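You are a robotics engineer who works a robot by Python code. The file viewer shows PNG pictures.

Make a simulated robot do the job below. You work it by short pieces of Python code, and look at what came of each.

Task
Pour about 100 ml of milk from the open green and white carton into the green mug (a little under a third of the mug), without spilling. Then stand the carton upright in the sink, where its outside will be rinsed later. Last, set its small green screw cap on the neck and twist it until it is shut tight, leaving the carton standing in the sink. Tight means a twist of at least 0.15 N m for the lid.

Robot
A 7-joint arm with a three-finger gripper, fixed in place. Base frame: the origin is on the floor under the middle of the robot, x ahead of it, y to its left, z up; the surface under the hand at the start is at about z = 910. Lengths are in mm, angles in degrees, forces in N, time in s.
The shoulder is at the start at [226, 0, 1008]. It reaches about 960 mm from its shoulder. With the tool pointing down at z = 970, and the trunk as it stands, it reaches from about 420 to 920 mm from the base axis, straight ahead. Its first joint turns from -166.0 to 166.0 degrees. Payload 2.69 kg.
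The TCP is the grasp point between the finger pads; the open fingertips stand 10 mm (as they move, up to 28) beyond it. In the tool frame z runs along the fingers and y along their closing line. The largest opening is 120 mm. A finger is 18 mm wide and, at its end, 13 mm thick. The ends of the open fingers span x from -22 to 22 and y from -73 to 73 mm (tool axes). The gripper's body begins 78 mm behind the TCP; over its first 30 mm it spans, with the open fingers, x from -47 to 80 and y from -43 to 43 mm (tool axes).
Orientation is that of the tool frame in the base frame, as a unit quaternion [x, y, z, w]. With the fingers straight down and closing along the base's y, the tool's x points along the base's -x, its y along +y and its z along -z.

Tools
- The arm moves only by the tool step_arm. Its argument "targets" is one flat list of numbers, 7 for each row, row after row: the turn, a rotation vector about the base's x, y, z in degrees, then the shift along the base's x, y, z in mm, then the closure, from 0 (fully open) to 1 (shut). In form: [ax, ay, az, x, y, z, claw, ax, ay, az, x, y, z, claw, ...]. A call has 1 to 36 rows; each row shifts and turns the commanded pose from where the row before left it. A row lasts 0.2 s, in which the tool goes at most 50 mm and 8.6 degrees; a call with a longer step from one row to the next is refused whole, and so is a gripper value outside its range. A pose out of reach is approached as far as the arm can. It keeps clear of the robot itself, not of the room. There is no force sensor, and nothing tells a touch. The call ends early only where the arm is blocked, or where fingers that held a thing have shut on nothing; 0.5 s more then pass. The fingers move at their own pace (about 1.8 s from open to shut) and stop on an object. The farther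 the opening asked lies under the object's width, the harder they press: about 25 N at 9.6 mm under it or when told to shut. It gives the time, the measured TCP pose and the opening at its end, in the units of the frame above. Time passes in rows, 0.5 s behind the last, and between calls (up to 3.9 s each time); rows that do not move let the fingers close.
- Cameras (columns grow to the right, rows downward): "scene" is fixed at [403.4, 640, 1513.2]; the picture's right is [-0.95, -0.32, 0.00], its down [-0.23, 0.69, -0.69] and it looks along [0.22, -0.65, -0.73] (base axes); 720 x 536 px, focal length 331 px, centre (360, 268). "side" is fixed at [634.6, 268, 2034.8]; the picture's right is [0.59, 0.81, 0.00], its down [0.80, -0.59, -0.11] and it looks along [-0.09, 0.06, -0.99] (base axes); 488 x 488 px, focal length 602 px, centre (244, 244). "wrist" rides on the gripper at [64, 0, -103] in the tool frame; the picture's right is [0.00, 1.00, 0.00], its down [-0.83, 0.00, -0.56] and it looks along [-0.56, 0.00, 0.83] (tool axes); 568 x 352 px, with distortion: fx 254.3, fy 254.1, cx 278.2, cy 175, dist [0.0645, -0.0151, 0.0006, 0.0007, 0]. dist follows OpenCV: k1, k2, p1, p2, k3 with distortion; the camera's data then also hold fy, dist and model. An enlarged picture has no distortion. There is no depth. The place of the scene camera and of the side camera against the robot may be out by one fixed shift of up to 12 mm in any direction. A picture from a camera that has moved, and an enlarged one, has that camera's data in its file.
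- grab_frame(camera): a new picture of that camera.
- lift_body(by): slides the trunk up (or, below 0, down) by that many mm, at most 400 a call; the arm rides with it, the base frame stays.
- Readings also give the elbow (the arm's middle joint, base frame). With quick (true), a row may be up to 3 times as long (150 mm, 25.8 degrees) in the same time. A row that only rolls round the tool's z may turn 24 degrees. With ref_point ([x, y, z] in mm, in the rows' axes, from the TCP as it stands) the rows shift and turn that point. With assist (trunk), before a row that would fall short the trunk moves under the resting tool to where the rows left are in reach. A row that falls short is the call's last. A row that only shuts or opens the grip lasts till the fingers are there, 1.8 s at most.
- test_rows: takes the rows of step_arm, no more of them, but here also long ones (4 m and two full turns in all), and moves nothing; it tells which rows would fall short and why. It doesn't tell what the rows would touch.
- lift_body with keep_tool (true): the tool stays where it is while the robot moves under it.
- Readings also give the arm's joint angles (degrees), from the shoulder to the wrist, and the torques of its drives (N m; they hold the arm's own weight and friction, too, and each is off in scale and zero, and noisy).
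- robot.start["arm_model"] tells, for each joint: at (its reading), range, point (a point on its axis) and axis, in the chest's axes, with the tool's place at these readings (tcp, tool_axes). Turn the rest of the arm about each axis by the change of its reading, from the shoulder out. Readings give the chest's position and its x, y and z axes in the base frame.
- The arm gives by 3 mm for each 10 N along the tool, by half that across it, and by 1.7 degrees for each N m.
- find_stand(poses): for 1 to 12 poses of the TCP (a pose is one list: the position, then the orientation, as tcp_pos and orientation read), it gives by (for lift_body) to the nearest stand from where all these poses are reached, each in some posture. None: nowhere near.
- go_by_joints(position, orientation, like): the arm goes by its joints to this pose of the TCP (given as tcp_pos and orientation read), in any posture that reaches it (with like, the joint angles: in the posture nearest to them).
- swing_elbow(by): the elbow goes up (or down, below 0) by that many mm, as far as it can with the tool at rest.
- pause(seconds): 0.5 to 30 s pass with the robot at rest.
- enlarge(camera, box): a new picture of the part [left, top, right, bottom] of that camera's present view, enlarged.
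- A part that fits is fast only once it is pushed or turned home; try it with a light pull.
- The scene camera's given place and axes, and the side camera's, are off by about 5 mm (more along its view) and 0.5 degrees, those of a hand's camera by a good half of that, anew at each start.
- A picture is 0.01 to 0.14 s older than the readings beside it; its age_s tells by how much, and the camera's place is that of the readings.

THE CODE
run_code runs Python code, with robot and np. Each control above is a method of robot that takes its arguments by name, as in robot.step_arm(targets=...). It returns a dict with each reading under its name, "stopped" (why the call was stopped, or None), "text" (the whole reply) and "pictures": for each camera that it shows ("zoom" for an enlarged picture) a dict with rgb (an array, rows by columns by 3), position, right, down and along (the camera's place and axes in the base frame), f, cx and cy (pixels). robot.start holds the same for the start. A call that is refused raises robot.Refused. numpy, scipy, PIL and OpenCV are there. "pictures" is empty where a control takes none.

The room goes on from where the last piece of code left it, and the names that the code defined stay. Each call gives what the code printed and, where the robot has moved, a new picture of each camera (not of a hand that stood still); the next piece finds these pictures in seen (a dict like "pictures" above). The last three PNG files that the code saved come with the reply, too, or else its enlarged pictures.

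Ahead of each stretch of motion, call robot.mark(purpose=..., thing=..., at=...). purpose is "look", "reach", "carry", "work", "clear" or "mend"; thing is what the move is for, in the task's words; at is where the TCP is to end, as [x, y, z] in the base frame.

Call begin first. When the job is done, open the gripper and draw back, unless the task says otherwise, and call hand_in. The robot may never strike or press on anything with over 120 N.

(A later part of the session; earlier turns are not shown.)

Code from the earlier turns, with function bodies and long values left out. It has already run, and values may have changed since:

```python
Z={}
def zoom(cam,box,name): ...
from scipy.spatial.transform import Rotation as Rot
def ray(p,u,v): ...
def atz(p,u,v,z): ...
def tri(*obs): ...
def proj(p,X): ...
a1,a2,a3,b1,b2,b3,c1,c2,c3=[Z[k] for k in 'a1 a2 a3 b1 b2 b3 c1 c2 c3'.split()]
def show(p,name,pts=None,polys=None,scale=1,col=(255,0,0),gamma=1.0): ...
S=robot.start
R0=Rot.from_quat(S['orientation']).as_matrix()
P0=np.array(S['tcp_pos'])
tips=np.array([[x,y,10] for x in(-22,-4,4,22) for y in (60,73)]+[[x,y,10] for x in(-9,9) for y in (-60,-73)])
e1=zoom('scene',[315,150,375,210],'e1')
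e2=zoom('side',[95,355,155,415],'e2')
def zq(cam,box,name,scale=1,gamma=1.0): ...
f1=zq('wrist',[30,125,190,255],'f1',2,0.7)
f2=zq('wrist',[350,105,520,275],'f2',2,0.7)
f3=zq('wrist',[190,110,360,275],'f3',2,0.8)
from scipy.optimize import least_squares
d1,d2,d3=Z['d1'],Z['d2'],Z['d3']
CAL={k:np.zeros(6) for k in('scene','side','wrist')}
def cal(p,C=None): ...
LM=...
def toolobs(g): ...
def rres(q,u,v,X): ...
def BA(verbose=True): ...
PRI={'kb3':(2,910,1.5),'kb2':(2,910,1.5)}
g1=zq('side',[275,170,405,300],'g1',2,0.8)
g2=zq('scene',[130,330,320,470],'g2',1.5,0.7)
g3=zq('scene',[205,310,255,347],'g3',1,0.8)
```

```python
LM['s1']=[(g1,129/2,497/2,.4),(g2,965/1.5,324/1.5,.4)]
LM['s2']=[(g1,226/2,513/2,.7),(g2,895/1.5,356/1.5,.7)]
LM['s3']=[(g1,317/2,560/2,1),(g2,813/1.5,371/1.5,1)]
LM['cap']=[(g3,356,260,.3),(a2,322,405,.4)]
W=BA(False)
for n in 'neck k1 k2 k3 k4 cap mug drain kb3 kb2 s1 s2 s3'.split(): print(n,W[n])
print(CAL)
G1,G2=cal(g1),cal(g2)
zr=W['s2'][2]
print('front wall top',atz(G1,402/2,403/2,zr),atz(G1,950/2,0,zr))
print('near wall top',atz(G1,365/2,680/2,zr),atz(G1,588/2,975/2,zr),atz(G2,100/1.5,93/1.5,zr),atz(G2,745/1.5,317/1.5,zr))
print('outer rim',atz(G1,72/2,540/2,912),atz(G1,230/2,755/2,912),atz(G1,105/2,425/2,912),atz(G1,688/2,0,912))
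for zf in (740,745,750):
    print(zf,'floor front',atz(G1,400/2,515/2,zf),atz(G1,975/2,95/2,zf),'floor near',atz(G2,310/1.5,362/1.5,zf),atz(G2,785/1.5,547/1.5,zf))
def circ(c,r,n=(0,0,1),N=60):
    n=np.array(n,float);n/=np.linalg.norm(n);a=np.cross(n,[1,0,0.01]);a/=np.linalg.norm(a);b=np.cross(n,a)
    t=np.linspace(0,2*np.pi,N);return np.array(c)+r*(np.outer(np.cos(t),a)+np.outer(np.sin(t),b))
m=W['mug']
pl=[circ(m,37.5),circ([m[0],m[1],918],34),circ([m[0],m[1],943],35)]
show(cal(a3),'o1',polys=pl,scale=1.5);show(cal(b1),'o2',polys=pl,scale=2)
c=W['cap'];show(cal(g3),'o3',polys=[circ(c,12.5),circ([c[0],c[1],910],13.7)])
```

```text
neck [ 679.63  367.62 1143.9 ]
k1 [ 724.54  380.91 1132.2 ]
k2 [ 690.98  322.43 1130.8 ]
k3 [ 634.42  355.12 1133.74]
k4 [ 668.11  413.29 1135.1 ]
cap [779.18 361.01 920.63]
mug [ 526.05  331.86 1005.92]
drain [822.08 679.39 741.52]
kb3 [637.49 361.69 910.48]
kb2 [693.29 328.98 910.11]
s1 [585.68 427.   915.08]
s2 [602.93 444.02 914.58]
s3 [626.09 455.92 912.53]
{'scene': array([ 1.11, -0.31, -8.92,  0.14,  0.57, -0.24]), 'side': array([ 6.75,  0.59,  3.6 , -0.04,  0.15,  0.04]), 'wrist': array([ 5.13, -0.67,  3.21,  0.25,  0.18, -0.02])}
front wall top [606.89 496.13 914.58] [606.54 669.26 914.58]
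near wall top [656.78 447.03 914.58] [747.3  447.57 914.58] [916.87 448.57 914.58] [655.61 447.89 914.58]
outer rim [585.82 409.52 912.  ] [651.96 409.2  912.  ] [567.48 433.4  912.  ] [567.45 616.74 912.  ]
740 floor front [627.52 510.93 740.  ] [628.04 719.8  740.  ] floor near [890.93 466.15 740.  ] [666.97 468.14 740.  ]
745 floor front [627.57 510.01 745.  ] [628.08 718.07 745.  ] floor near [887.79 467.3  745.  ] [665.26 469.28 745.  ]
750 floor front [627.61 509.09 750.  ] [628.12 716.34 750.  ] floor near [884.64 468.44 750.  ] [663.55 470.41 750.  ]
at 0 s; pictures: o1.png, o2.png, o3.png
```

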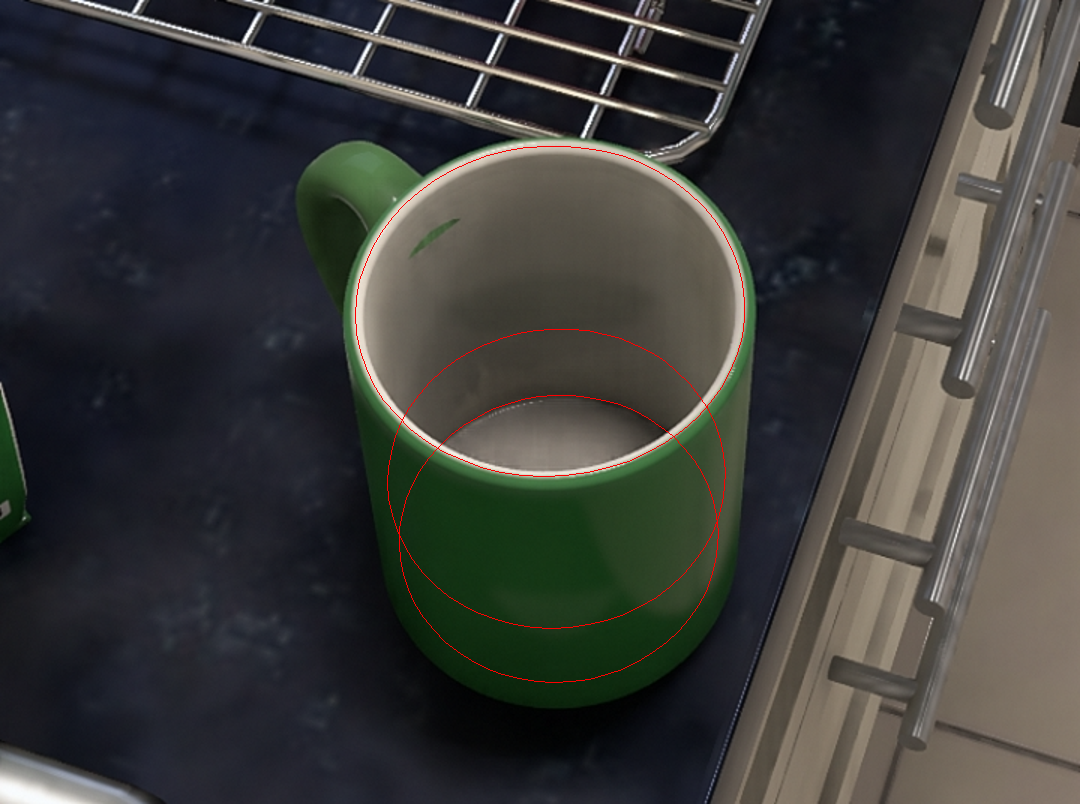

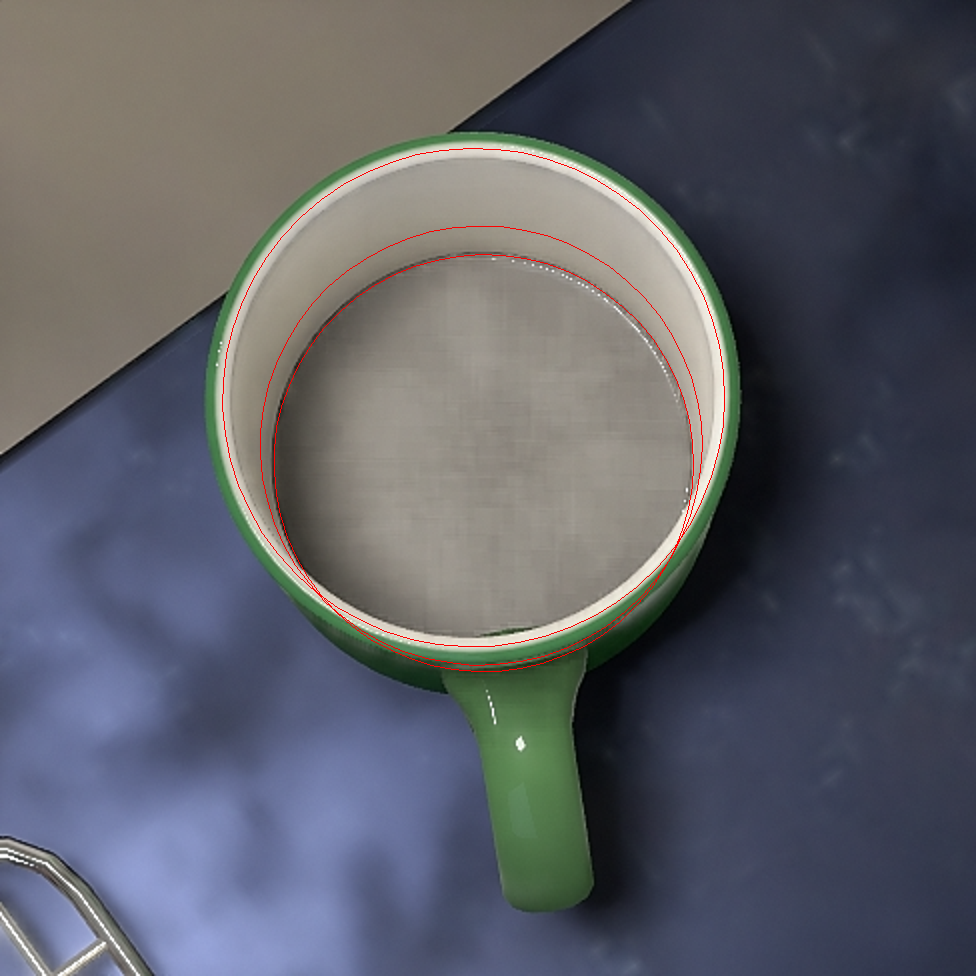

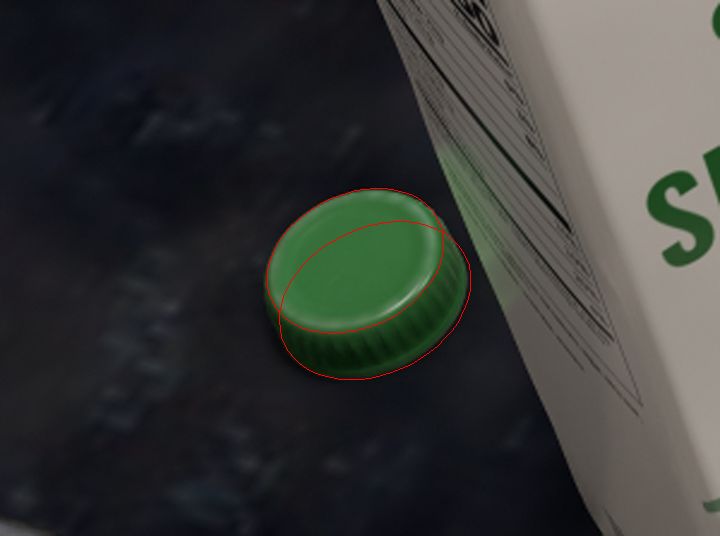

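```python
h1=zq('side',[415,235,475,295],'h1',2,0.8)
h2=zq('scene',[100,470,185,536],'h2',1.5,0.8)
# wall cabinet's lower front edge
sc,sd=cal(S['pictures']['scene']),cal(S['pictures']['side'])
def plane(p,a,b):
    o,d1_=ray(p,*a);_,d2_=ray(p,*b);n=np.cross(d1_,d2_);return n,n@o
n1,e1_=plane(sc,(0,88),(272,0));n2,e2_=plane(sd,(222,488),(488,292))
print('cabinet edge',np.linalg.solve(np.array([n1,n2,[0,1,0]]),[e1_,e2_,400]))
def rr(x0,x1,y0,y1,r,z):
    P=[]
    for cx,cy,a0 in((x1-r,y1-r,0),(x0+r,y1-r,90),(x0+r,y0+r,180),(x1-r,y0+r,270)):
        for a in np.radians(np.linspace(a0,a0+90,10)): P.append([cx+r*np.cos(a),cy+r*np.sin(a),z])
    return np.array(P+[P[0]])
show(G1,'o1',polys=[rr(628,940,468,880,38,741),rr(608,960,449,900,48,914)],scale=2,gamma=.8)
for xy in[(670,510),(677,517),(683,523)]:
  for z in (990,1015):
    print(xy,z,robot.find_stand(poses=[[xy[0],xy[1],z,0,1,0,0]])['text'])
```

```text
cabinet edge [ 771.07  400.   1421.19]
(670, 510) 990 by: None
(670, 510) 1015 by: None
(677, 517) 990 by: None
(677, 517) 1015 by: None
(683, 523) 990 by: None
(683, 523) 1015 by: None
at 0 s; pictures: scene, wrist, side, h1.png, h2.png, o1.png
```

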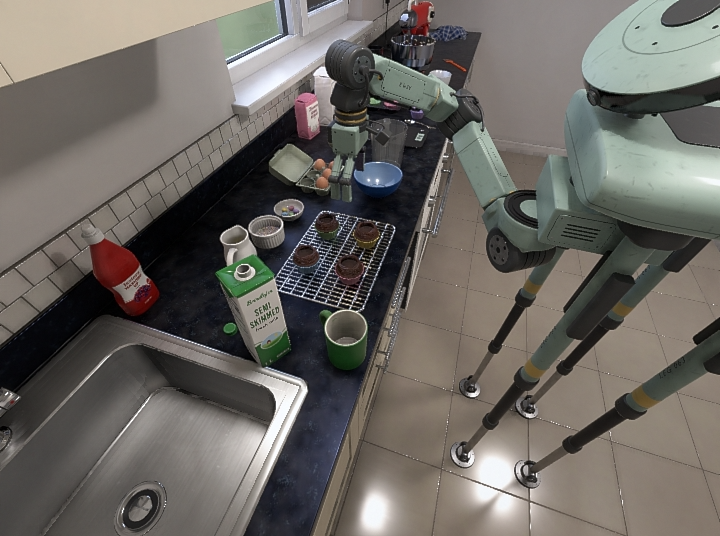

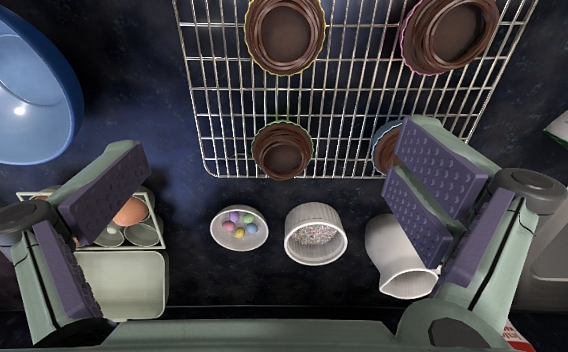

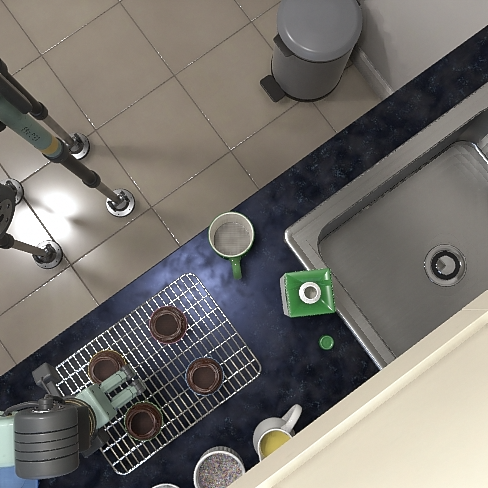

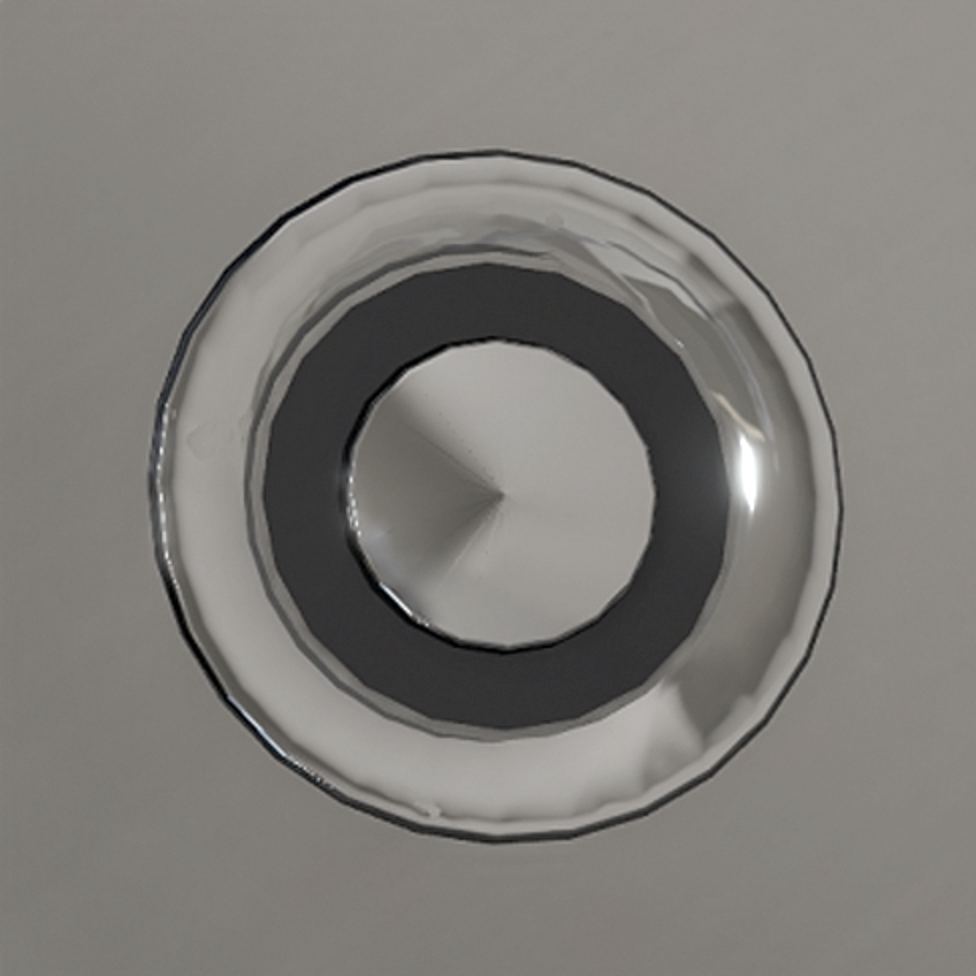

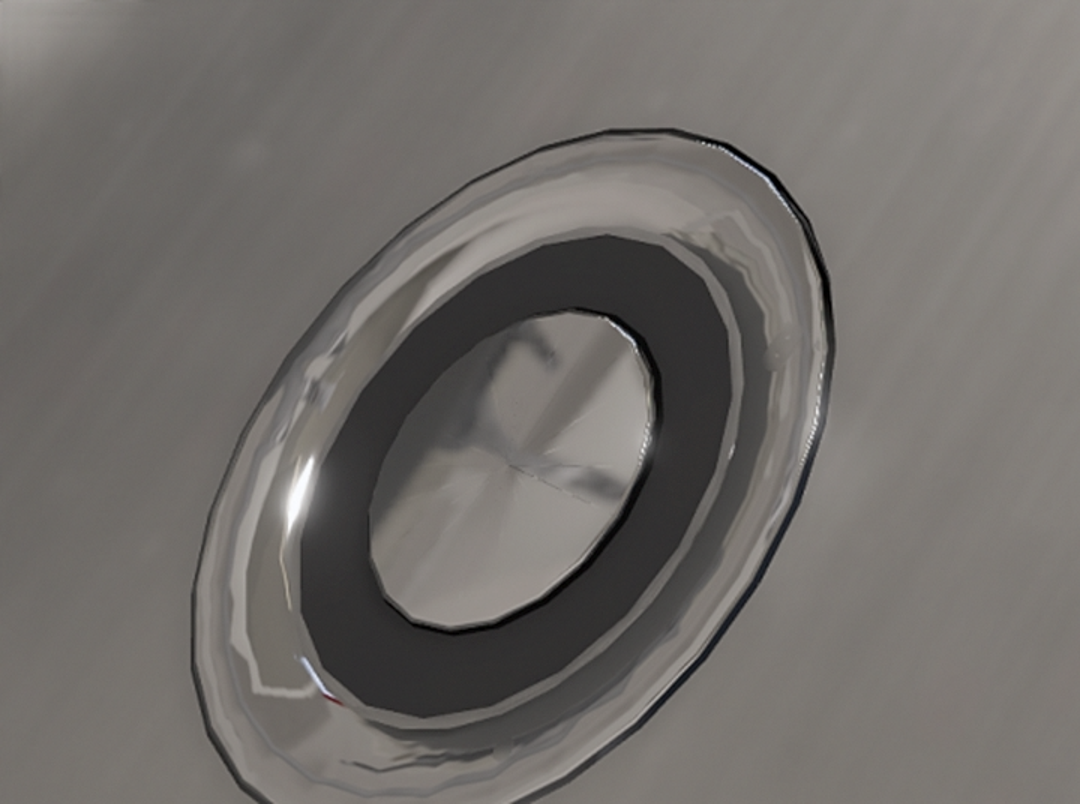

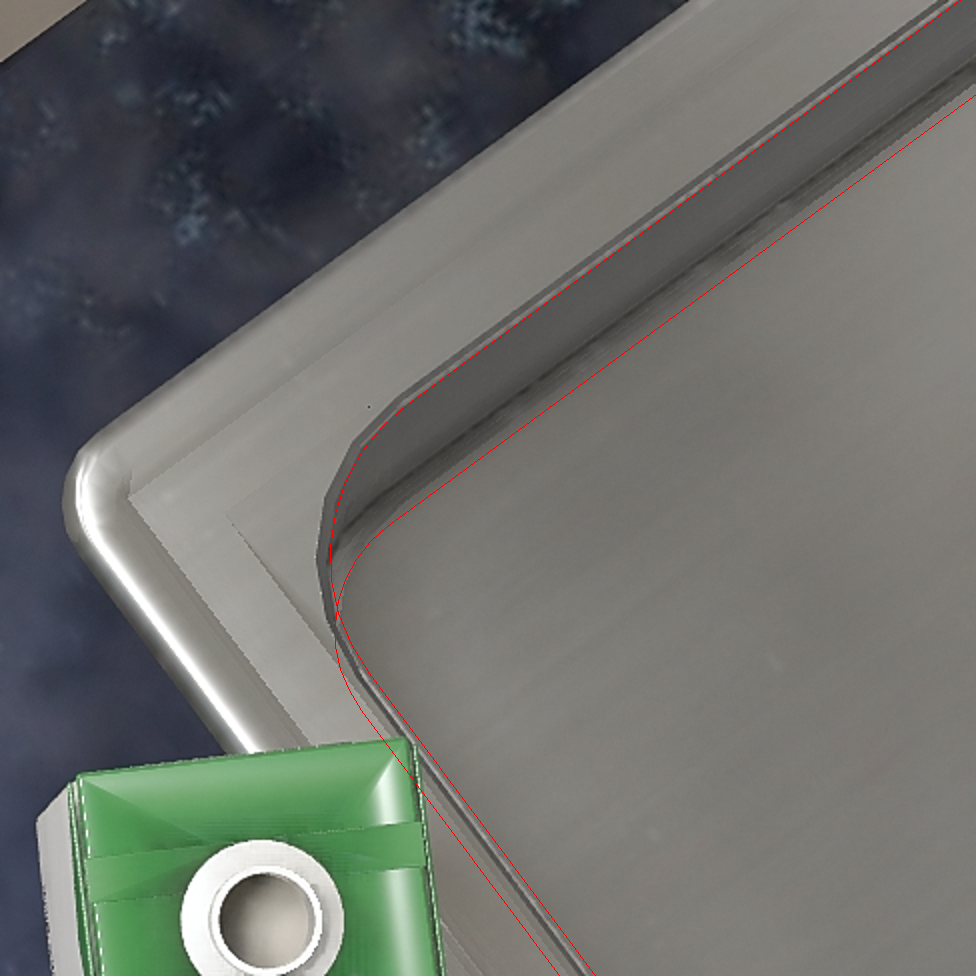

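```python
LM['drain']=[(h2,511/1.5,465/1.5,.5),(h1,503/2,495/2,.5)]
W=BA(False);print(W['drain'],W['s1'],W['neck'])
AM=S['arm_model'];qa=np.array(AM['at']);AP=np.array(AM['point']);AX=np.array(AM['axis']);AX/=np.linalg.norm(AX,axis=1)[:,None];RNG=np.array(AM['range'])
def fk(q,chest=np.array(S['chest position']),full=False):
    R=np.eye(3);t=np.zeros(3);pts=[];axs=[]
    for i in range(7):
        pts.append(R@AP[i]+t+chest);axs.append(R@AX[i])
        Ri=Rot.from_rotvec(AX[i]*np.radians(q[i]-qa[i])).as_matrix()
        t=t+R@(AP[i]-Ri@AP[i]);R=R@Ri
    P=R@np.array(AM['tcp'])+t+chest;RR=R@np.array(AM['tool_axes']).T
    return (P,RR,np.array(pts),np.array(axs)) if full else (P,RR)
for j4 in (2,11,20,25,30,35,40,99,130,140,147):
    q=qa.copy();q[3]=j4;_,_,pt,_=fk(q,full=True);print(j4,np.linalg.norm(pt[5]-pt[1]))
def Rdown(yaw):  # yaw of tool x
    a=np.radians(yaw);x=np.array([np.cos(a),np.sin(a),0]);z=np.array([0,0,-1.]);return np.c_[x,np.cross(z,x),z]
def quat(R): return [float(v) for v in Rot.from_matrix(R).as_quat()]
for d in (600,640,660,670,680,690):
    xy=np.array([225.6,0])+d*np.array([np.cos(np.radians(49)),np.sin(np.radians(49))])
    print(d,xy,robot.find_stand(poses=[[xy[0],xy[1],994]+quat(Rdown(50))])['text'])
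for tgt in ([671,511,994],[677,517,994],[677,517,1015]):
    d=np.array(tgt)-P0
    print(robot.test_rows(targets=[0,0,-30,*d,0])['text'])
```

```text
[822.81 679.43 741.91] [585.69 426.96 914.96] [ 679.59  367.63 1144.06]
2 721.0450940151313
11 723.37729234672
20 721.2496291728235
25 718.1441984682509
30 713.6717394807525
35 707.8407657905024
40 700.6623769877255
99 521.2595327909754
130 368.26482387297557
140 312.59843464370715
147 272.19045096943074
600 [619.24 452.83] by: 0.0
640 [645.48 483.01] by: 0.0
660 [658.6  498.11] by: None
670 [665.16 505.66] by: None
680 [671.72 513.2 ] by: None
690 [678.28 520.75] by: None
every row is in reach
every row is in reach
would fall short: row 1 (row 1: the arm is stretched; short by 5.0 mm and 0.0 degrees; no clear posture reaches the last pose from here; it does with the tool turned by [13.0, -7.0, 0.0] degrees about the base axes; with assist the robot looks for a place from which the rows are in reach)
at 0 s; pictures: scene, wrist, side
```

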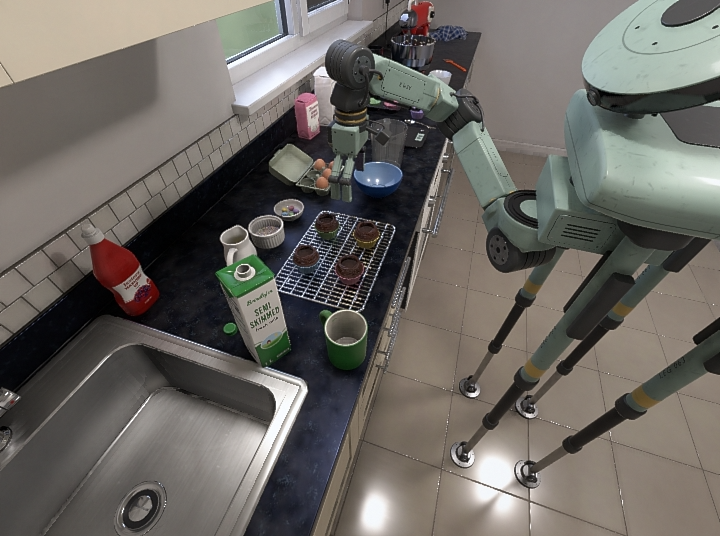

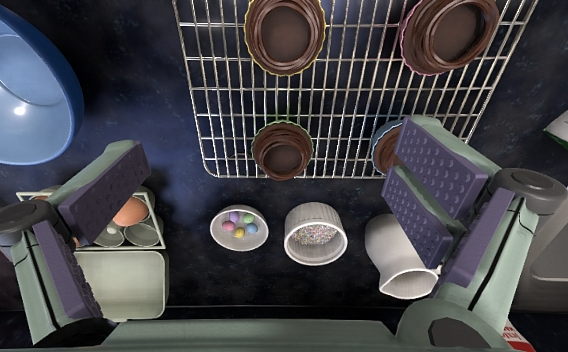

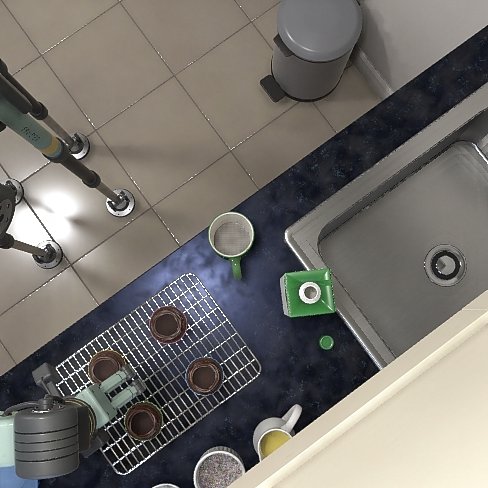

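```python
A1,A2=cal(a1),cal(a2)
print(atz(A1,392,509,910),atz(A1,497,440,910),atz(cal(f2),1011/2,55,910))
def Rz(a): return Rot.from_euler('z',a,degrees=True).as_matrix()
def boxlines(c,R,a=32.5,b=32.5,H=222.5):
    k=np.array([[a,b],[a,-b],[-a,-b],[-a,b],[a,b]])
    L=[np.c_[k,np.zeros(5)],np.c_[k,np.full(5,H)]]+[np.array([[*x,0],[*x,H]]) for x in k[:4]]+[circ([0,0,234],11)]
    return [c+l@R.T for l in L]
C0=np.array([679.6,367.8,910]);yaw0=59.9
show(A1,'o1',polys=boxlines(C0,Rz(yaw0)),scale=1.7);show(A2,'o2',polys=boxlines(C0,Rz(yaw0)),scale=2)
p=zq('wrist',[470,60,568,200],'o3');show(cal(p),'o3',polys=boxlines(C0,Rz(yaw0)),scale=2)
```

```text
[670.94 414.42 910.  ] [637.85 361.48 910.  ] [693.3  329.12 910.  ]
at 0 s; pictures: o1.png, o2.png, o3.png
```

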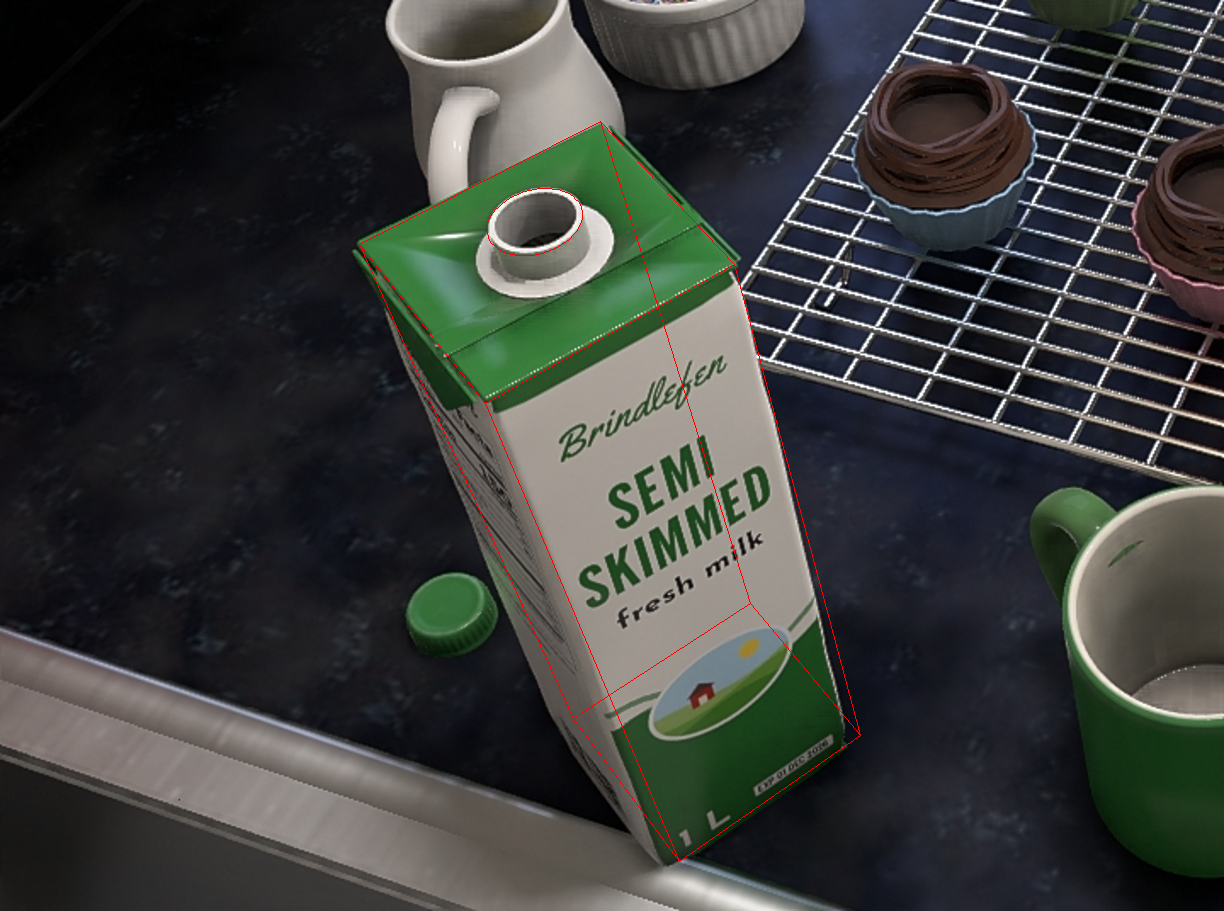

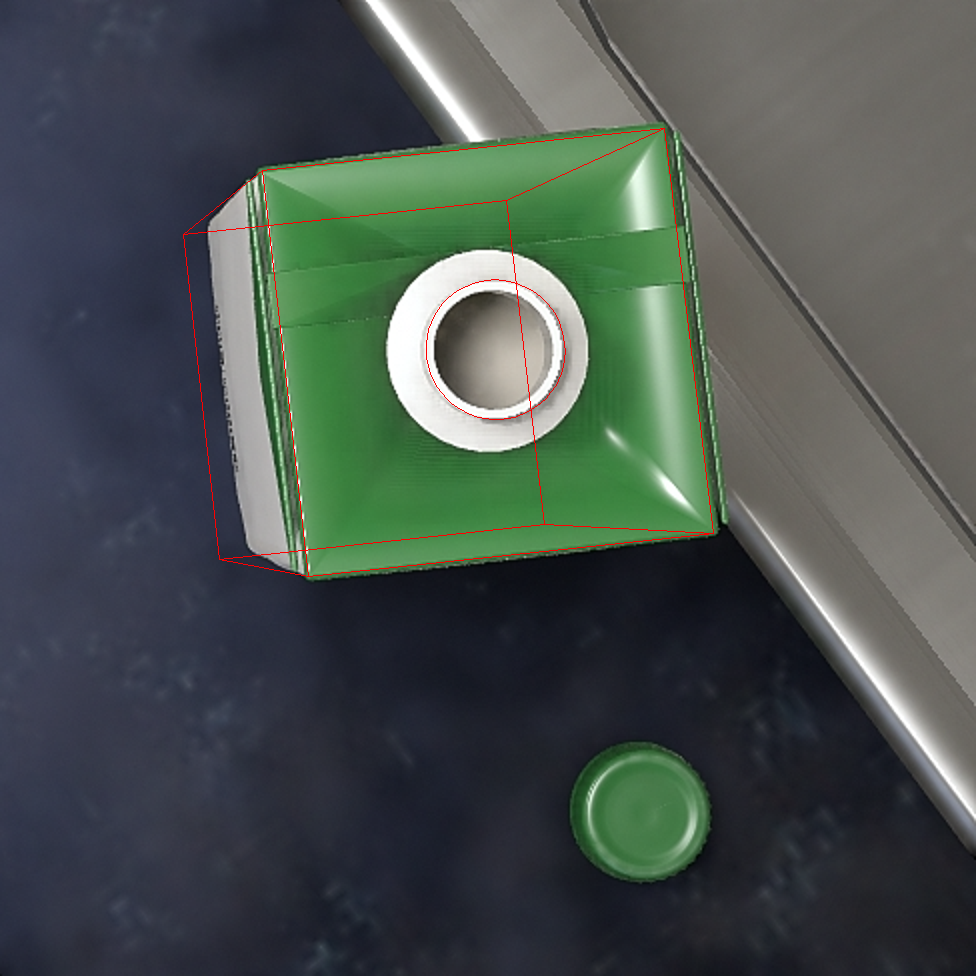

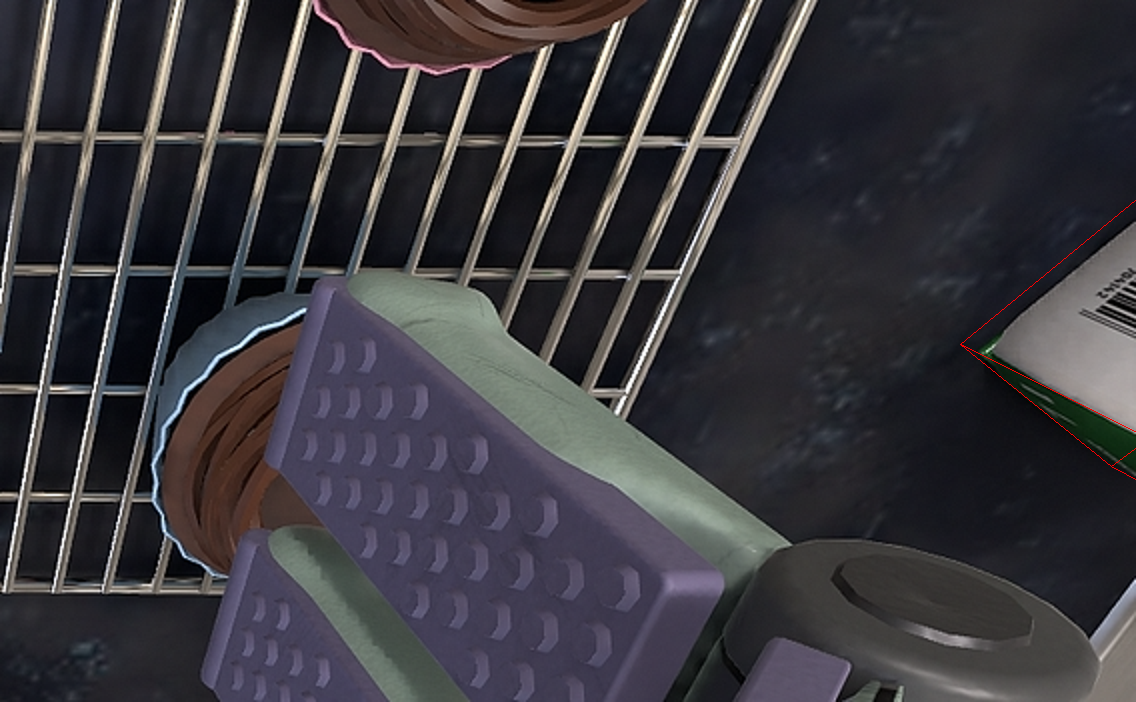

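```python
Wp=cal(S['pictures']['wrist'])
def toolx(p,u,v,x,P=P0,R=R0):
    o,d=ray(p,u,v);o=R.T@(o-P);d=R.T@d
    return o+d*(x-o[0])/d[0]
for nm,u,v,x in[('L prox pad top in',95,442,9),('L prox pad top out',67,450,9),('L prox bot in',172,630,9),('L prox bot out',140,636,9),('L knuckle',35,428,10),
 ('R prox top in',998,376,22),('R prox top out',1029,386,22),('R prox bot in',905,562,22),('R prox bot out',937,573,22),('R knuckle',1065,360,23),('R knuckle edge',1134,385,21),('R pivot',908,668,26),('palm',500,638,28),('palm corner',785,643,28)]:
    print(nm,toolx(Wp,u/2,v/2,x))
p=zq('scene',[315,100,405,205],'o1',1.6,0.7)
C2=cal(p)
def tooly(p,u,v,y,P=P0,R=R0):
    o,d=ray(p,u,v);o=R.T@(o-P);d=R.T@d
    return o+d*(y-o[1])/d[1]
bx=[[[x,y,z] for x,y in((-47,-43),(-47,43),(80,43),(80,-43),(-47,-43))] for z in(-78,-108)]
show(C2,'o1',polys=[P0+np.array(b)@R0.T for b in bx],pts=P0+np.array([[64,0,-103],[0,0,-235]])@R0.T,scale=1.6,gamma=.7)
```

```text
L prox pad top in [  9.   -62.52 -42.98]
L prox pad top out [  9.   -65.1  -44.55]
L prox bot in [  9.   -35.15 -70.16]
L prox bot out [  9.   -37.91 -70.67]
L knuckle [ 10.   -71.64 -41.06]
R prox top in [ 22.    62.02 -43.39]
R prox top out [ 22.    64.3  -45.49]
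R prox bot in [ 22.    34.39 -71.23]
R prox bot out [ 22.    36.48 -72.2 ]
R knuckle [ 23.    71.74 -40.98]
R knuckle edge [ 21.    79.14 -43.71]
R pivot [ 26.    27.   -81.78]
palm [ 28.    -0.03 -81.36]
palm corner [ 28.    18.64 -81.45]
at 0 s; pictures: o1.png
```

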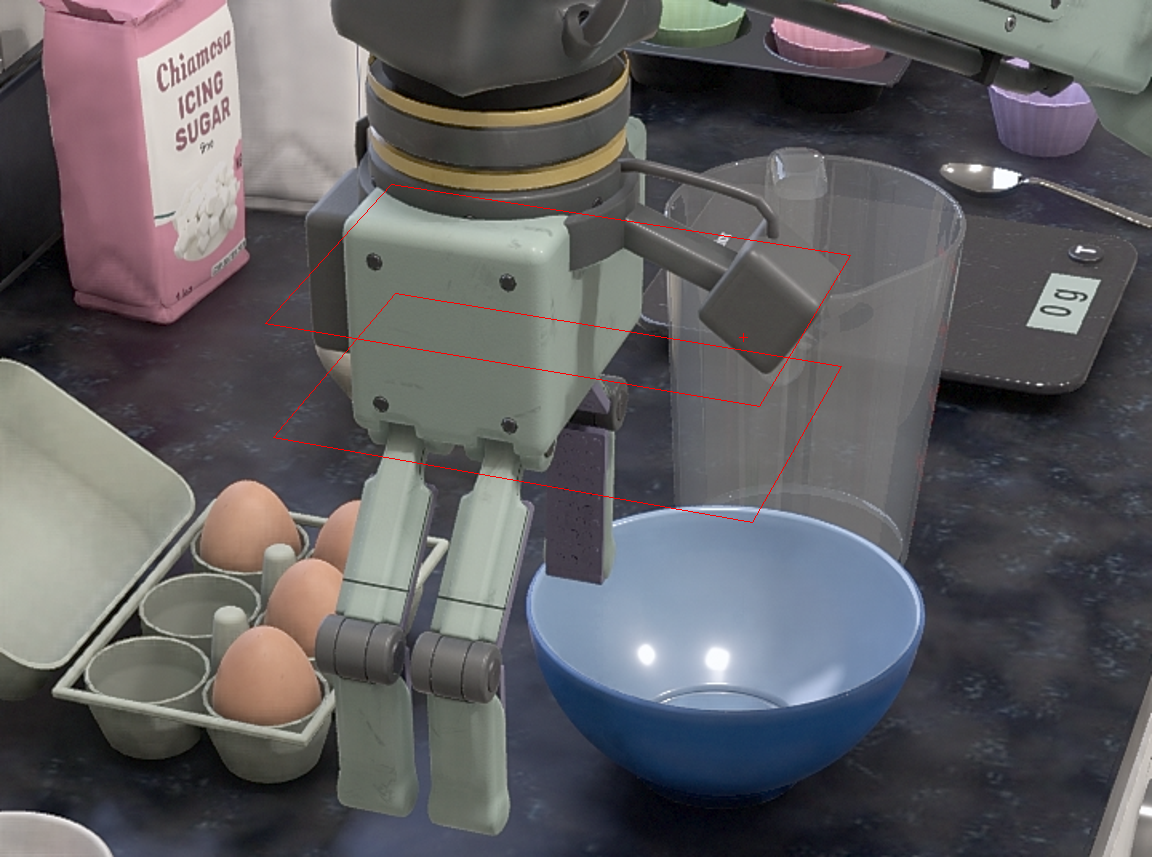

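```python
from scipy.spatial.transform import Slerp
HW=32.5;HC=222.5;HN=234.
loc={'k1':[33.5,-32.5,HC],'k2':[-33.5,-32.5,HC],'k3':[-33.5,32.5,HC],'k4':[33.5,32.5,HC],'kb2':[-31.8,-31.8,0],'kb3':[-31.8,31.8,0],'neck':[0,0,HN]}
Aa=np.array(list(loc.values()));Bb=np.array([W[k] for k in loc])
RC0=Rot.align_vectors(Bb-Bb.mean(0),Aa-Aa.mean(0))[0].as_matrix();C0=Bb.mean(0)-RC0@Aa.mean(0)
print(C0,Rot.from_matrix(RC0).as_euler('ZYX',degrees=True))
def boxpts(lo,hi,st=4):
    g=[np.linspace(a,b,max(2,int((b-a)/st)+1)) for a,b in zip(lo,hi)]
    P=np.stack(np.meshgrid(*g),-1).reshape(-1,3)
    return P[np.any(np.isclose(P,lo)|np.isclose(P,hi),axis=1)]
def tipz(op):
    al=np.arcsin((op/2+11.7-27)/60.6);return -82+60.6*np.cos(al)+51
def hand(op):
    ky=op/2+11.7;al=np.arcsin((ky-27)/60.6);kz=-82+60.6*np.cos(al);L=[]
    for sg,xw in((1,22),(-1,9)):
        a=boxpts([-xw,op/2,kz],[xw,op/2+14,kz+51]);b=boxpts([-xw-1,ky-8,kz-8],[xw+1,ky+8,kz+8])
        c=boxpts([-xw,-5,10],[xw,8,55]);c=np.c_[c[:,0],27+c[:,1]*np.cos(al)+c[:,2]*np.sin(al),-82-c[:,1]*np.sin(al)+c[:,2]*np.cos(al)]
        L.append(np.vstack([a,b,c])*[1,sg,1])
    L+=[boxpts([-30,-43,-150],[30,43,-78],8),boxpts([-47,-25,-140],[-30,25,-85],8),boxpts([50,-16,-130],[88,16,-93],8),boxpts([-42,-42,-280],[42,42,-150],12)]
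    return np.vstack(L)
CARTON=np.vstack([boxpts([-HW,-HW,0],[HW,HW,HC],5),circ([0,0,HN],11,N=16)])
def sd_box(P,c,R,half):
    q=np.abs((P-c)@R)-half;return np.linalg.norm(np.maximum(q,0),axis=1)+np.minimum(q.max(1),0)
def sd_cyl(P,xy,r,ztop):
    q=np.c_[np.linalg.norm(P[:,:2]-np.array(xy),axis=1)-r,P[:,2]-ztop];return np.linalg.norm(np.maximum(q,0),axis=1)+np.minimum(q.max(1),0)
def sd_sink(P):
    q=np.abs(P[:,:2]-[784,675])-np.array([176-48,226-48]);d=np.linalg.norm(np.maximum(q,0),axis=1)+np.minimum(q.max(1),0)-48
    inset=np.interp(P[:,2],[739,742,752,915],[20,14,10,0])
    q=np.c_[-d-inset,P[:,2]-np.where(d>15,919,915)];return np.linalg.norm(np.maximum(q,0),axis=1)+np.minimum(q.max(1),0)
def sd_carton(P,c,R): return np.minimum(sd_box(P,c+R@[0,0,HC/2],R,np.array([HW+1.5,HW,HC/2])),sd_box(P,c+R@[0,0,HC],R,np.array([11,11,12])))
MUG=W['mug'].copy()
pp=np.radians(40)
RG=np.c_[[np.sin(pp),0,np.cos(pp)],[0,-1,0],[np.cos(pp),0,-np.sin(pp)]]  # tool in carton frame
PG=np.array([-11.5,0,HC-40])
Pg,Rg=C0+RC0@PG,RC0@RG
Ppre=Pg-75*Rg[:,2]
print('grasp',Pg,Ppre)
def Rx(a): return Rot.from_euler('x',a,degrees=True).as_matrix()
def pourpose(th,yaw,back=18,gap=7):
    R=Rz(yaw)@Rx(-th);v=Rz(yaw)[:,1]
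    c=np.r_[MUG[:2],0]-back*v-R@[0,9.5,HN]
    c[2]=MUG[2]+gap-(R@[0,HW,HC-12])[2]
    return c,R
def tool_of(c,R): return c+R@PG,R@RG
H65=hand(65)
for th in(60,70,80,90,95):
    c,R=pourpose(th,120);P,Rt=tool_of(c,R)
    print(th,P,'lip',c+R@[0,9.5,HN],'hand-mug',sd_cyl(P+H65@Rt.T,MUG[:2],40,MUG[2]).min(),'carton-mug',sd_cyl(c+CARTON@R.T,MUG[:2],40,MUG[2]).min(),'wrist',P-235*Rt[:,2])
for yaw,xy in((90,(674,514)),(75,(674,514)),(60,(676,516))):
    c=np.array([*xy,739.]);R=Rz(yaw);P,Rt=tool_of(c,R)
    print(yaw,P,[round(sd_sink(P+hand(o)@Rt.T).min(),1) for o in(65,85,120)],sd_sink(c+CARTON@R.T).min())
def rows_from(P,R,poses):
    out=[]
    for Pn,Rn,cl in poses:
        out+= [float(x) for x in np.r_[np.degrees(Rot.from_matrix(Rn@R.T).as_rotvec()),Pn-P,cl]];P,R=Pn,Rn
    return out
for yw in (90,105,120):
    seq=[(Ppre,Rg,0),(Pg,Rg,0),(Pg+[0,0,30],Rg,1)]+[(*tool_of(*pourpose(t,yw)),1) for t in(60,80,95,60)]+[(*tool_of(np.array([674,514,z]),Rz(85)),1) for z in(945,739)]
    print(yw,robot.test_rows(targets=rows_from(P0,R0,seq))['text'])
```

```text
[680.91 373.   910.7 ] [60.06 -1.3   0.37]
grasp [ 674.14  358.84 1092.88] [ 645.19  307.96 1139.77]
60 [ 590.13  355.55 1027.09] lip [ 541.65  340.83 1044.62] hand-mug -8.991968370146516 carton-mug 0.3579545454546178 wrist [ 566.85  134.24 1102.62]
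70 [ 592.12  356.69 1033.91] lip [ 541.65  340.83 1042.6 ] hand-mug -1.8424464790649608 carton-mug 4.186185109642538 wrist [ 559.2   129.82 1085.58]
80 [ 592.75  357.06 1040.09] lip [ 541.65  340.83 1039.68] hand-mug 4.692158515895969 carton-mug 6.4588860331526154 wrist [ 553.93  126.77 1066.32]
90 [ 592.    356.62 1045.45] lip [ 541.65  340.83 1035.95] hand-mug 10.787710020180825 carton-mug 6.999999999999886 wrist [ 551.19  125.19 1045.45]
95 [ 591.11  356.11 1047.76] lip [ 541.65  340.83 1033.81] hand-mug 11.971498310724186 carton-mug 5.954131087028145 wrist [ 550.8   124.97 1034.6 ]
90 [674.  502.5 921.5] [np.float64(14.5), np.float64(8.6), np.float64(-6.8)] 6.775014723208876
75 [671.02 502.89 921.5 ] [np.float64(8.7), np.float64(6.6), np.float64(-6.8)] 5.195791679773379
60 [670.25 506.04 921.5 ] [np.float64(4.8), np.float64(1.6), np.float64(-2.8)] 2.6041743770057337
90 would fall short: row 5, 6, 7 (row 5: joint 4 at its end (1 is at the shoulder); short by 4.0 mm and 6.0 degrees; another posture of the arm reaches the last pose; with assist the robot looks for a place from which the rows are in reach)
105 every row is in reach
120 every row is in reach
at 0 s; pictures: scene, wrist, side
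```

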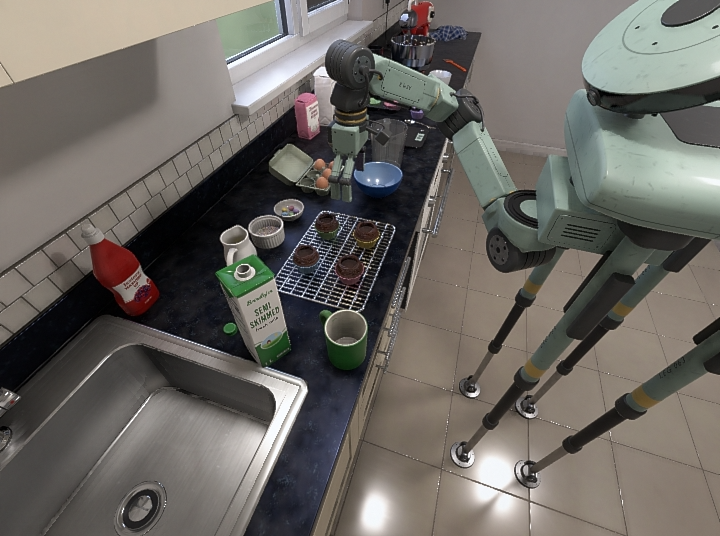

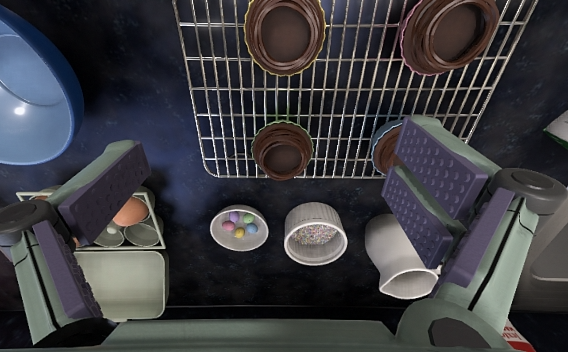

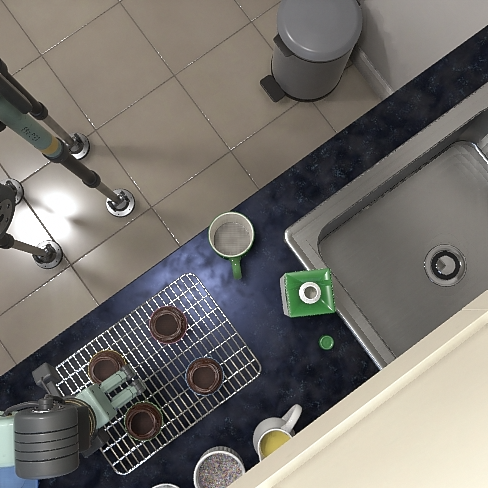

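```python
CMD={'P':P0.copy(),'R':R0.copy(),'cl':0.0};LOG=[]
def pose(r): return np.array(r['tcp_pos']),Rot.from_quat(r['orientation']).as_matrix()
def run(poses,quiet=False,**kw):
    global last
    for i in range(0,len(poses),36):
        ch=poses[i:i+36]
        r=robot.step_arm(targets=rows_from(CMD['P'],CMD['R'],ch),**kw);last=r
        CMD.update(P=np.array(ch[-1][0],float),R=ch[-1][1].copy(),cl=ch[-1][2]);LOG.append({k:v for k,v in r.items() if k!='pictures'})
        P,R=pose(r)
        if not quiet or r['stopped']:
            print(r['text']);print('err',P-CMD['P'],np.degrees(Rot.from_matrix(R@CMD['R'].T).as_rotvec()))
        if r['stopped']: print('STOPPED',r['stopped']);break
    return r
def ease(n,a=.25):
    t=(np.arange(n)+.5)/n;v=np.minimum(1,np.minimum(t,1-t)/a);v=np.sin(v*np.pi/2);return np.cumsum(v)/v.sum()
def slerp(Ra,Rb,s): return Rot.from_rotvec(Rot.from_matrix(Rb@Ra.T).as_rotvec()*s).as_matrix()@Ra
def bez(pts,s):
    p=[np.array(x,float) for x in pts]
    while len(p)>1: p=[a*(1-s)+b*s for a,b in zip(p[:-1],p[1:])]
    return p[0]
def stat(poses):
    r=np.array(rows_from(CMD['P'],CMD['R'],poses)).reshape(-1,7)
    print('rows',len(r),'max turn',np.linalg.norm(r[:,:3],axis=1).max().round(1),'max shift',np.linalg.norm(r[:,3:6],axis=1).max().round(1))
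    if len(r)<=36: print(robot.test_rows(targets=[float(x) for x in r.ravel()])['text'])
n=26;sp=ease(n,.3);sr=np.r_[ease(20,.25),np.ones(n-20)]
path=[(bez([P0,P0+[0,100,70],Pg-150*Rg[:,2],Pg],a),slerp(R0,Rg,b),0.0) for a,b in zip(sp,sr)]
H120=hand(120)
clr=[sd_carton(P+H120@R.T,C0,RC0).min() for P,R,_ in path];print(np.array(clr));stat(path)
print('wrist top',max((P-235*R[:,2])[2] for P,R,_ in path))
assert min(clr)>15
robot.mark(purpose='reach',thing='green and white milk carton',at=[float(x) for x in Pg])
r=run(path)
```

```text
[234.17 231.54 227.81 220.3  206.07 191.43 177.34 164.35 152.83 142.59 133.38 124.87 116.67 106.86  96.54  85.91  74.34  59.65  41.2   28.74  24.69  26.14
  27.04  26.71  21.86  20.17]
rows 26 max turn 7.7 max shift 19.1
every row is in reach
wrist top 1361.496703577533
t: 5.5
tcp_pos: [673.5, 358.6, 1093.8]
orientation: [0.781, 0.453, 0.372, -0.217]
opening: 120.1
joint angles: [31.0, 110.1, -67.0, 109.9, -86.4, 57.5, 30.5]
joint torques: [0.36, 12.89, 9.82, -4.41, -0.65, -1.03, 0.03]
elbow: [528.6, -143.0, 1140.2]
joints allow a turn about the tool's z of: [140.0, -200.0]
trunk travel left (down, up): [-585.0, 29.0]
chest position: [125.2, 0.5, 1007.2]
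chest axes: [[1.0, 0.0, 0.0], [0.0, 1.0, -0.0001], [0.0, 0.0001, 1.0]]
err [-0.64 -0.24  0.92] [-0.39 -0.08  0.22]
at 6 s; pictures: scene, wrist, side
```

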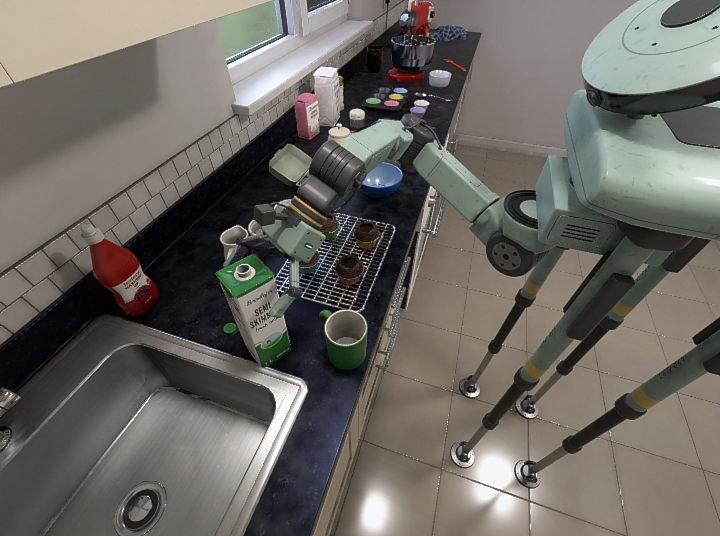

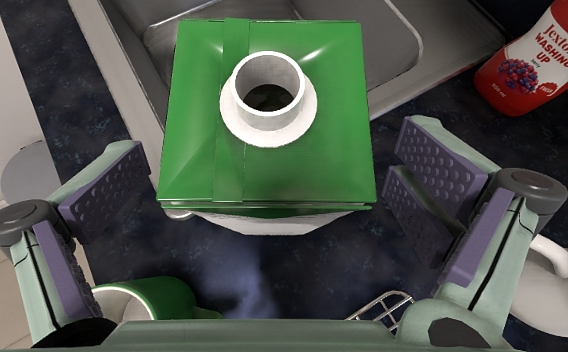

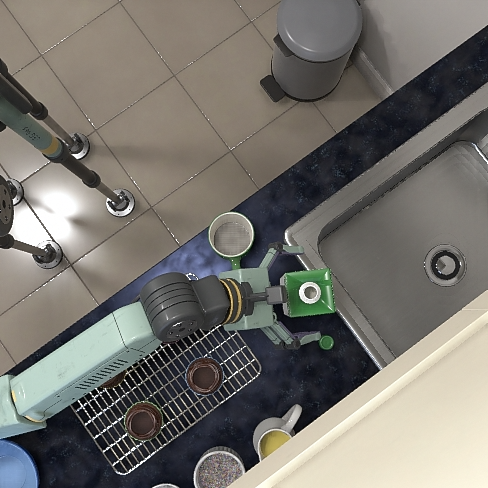

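```python
def seenp(k):
    p=dict(seen[k]);p['cam']=k;return p
w1=seenp('wrist');P1,R1=pose(last);tq_empty=np.array(last['joint torques'])
show(cal(w1),'o1',polys=boxlines(C0,RC0)+[circ(MUG,37.5),rr(628,940,468,880,38,739),rr(608,960,449,900,48,914)],scale=2.5,gamma=.7)
i2=zq('scene',[205,190,345,330],'i2');show(cal(i2),'i2',pts=P1+tips@R1.T,scale=1.6,gamma=.8)
i3=zq('side',[235,235,355,355],'i3');show(cal(i3),'i3',pts=P1+tips@R1.T,scale=2,gamma=.8)
print('handle',tri((cal(a3),240,100),(cal(b1),268,400)))
```

```text
handle (array([578.96, 303.67, 995.69]), [0.9, 0.9])
at 6 s; pictures: o1.png, i2.png, i3.png
```

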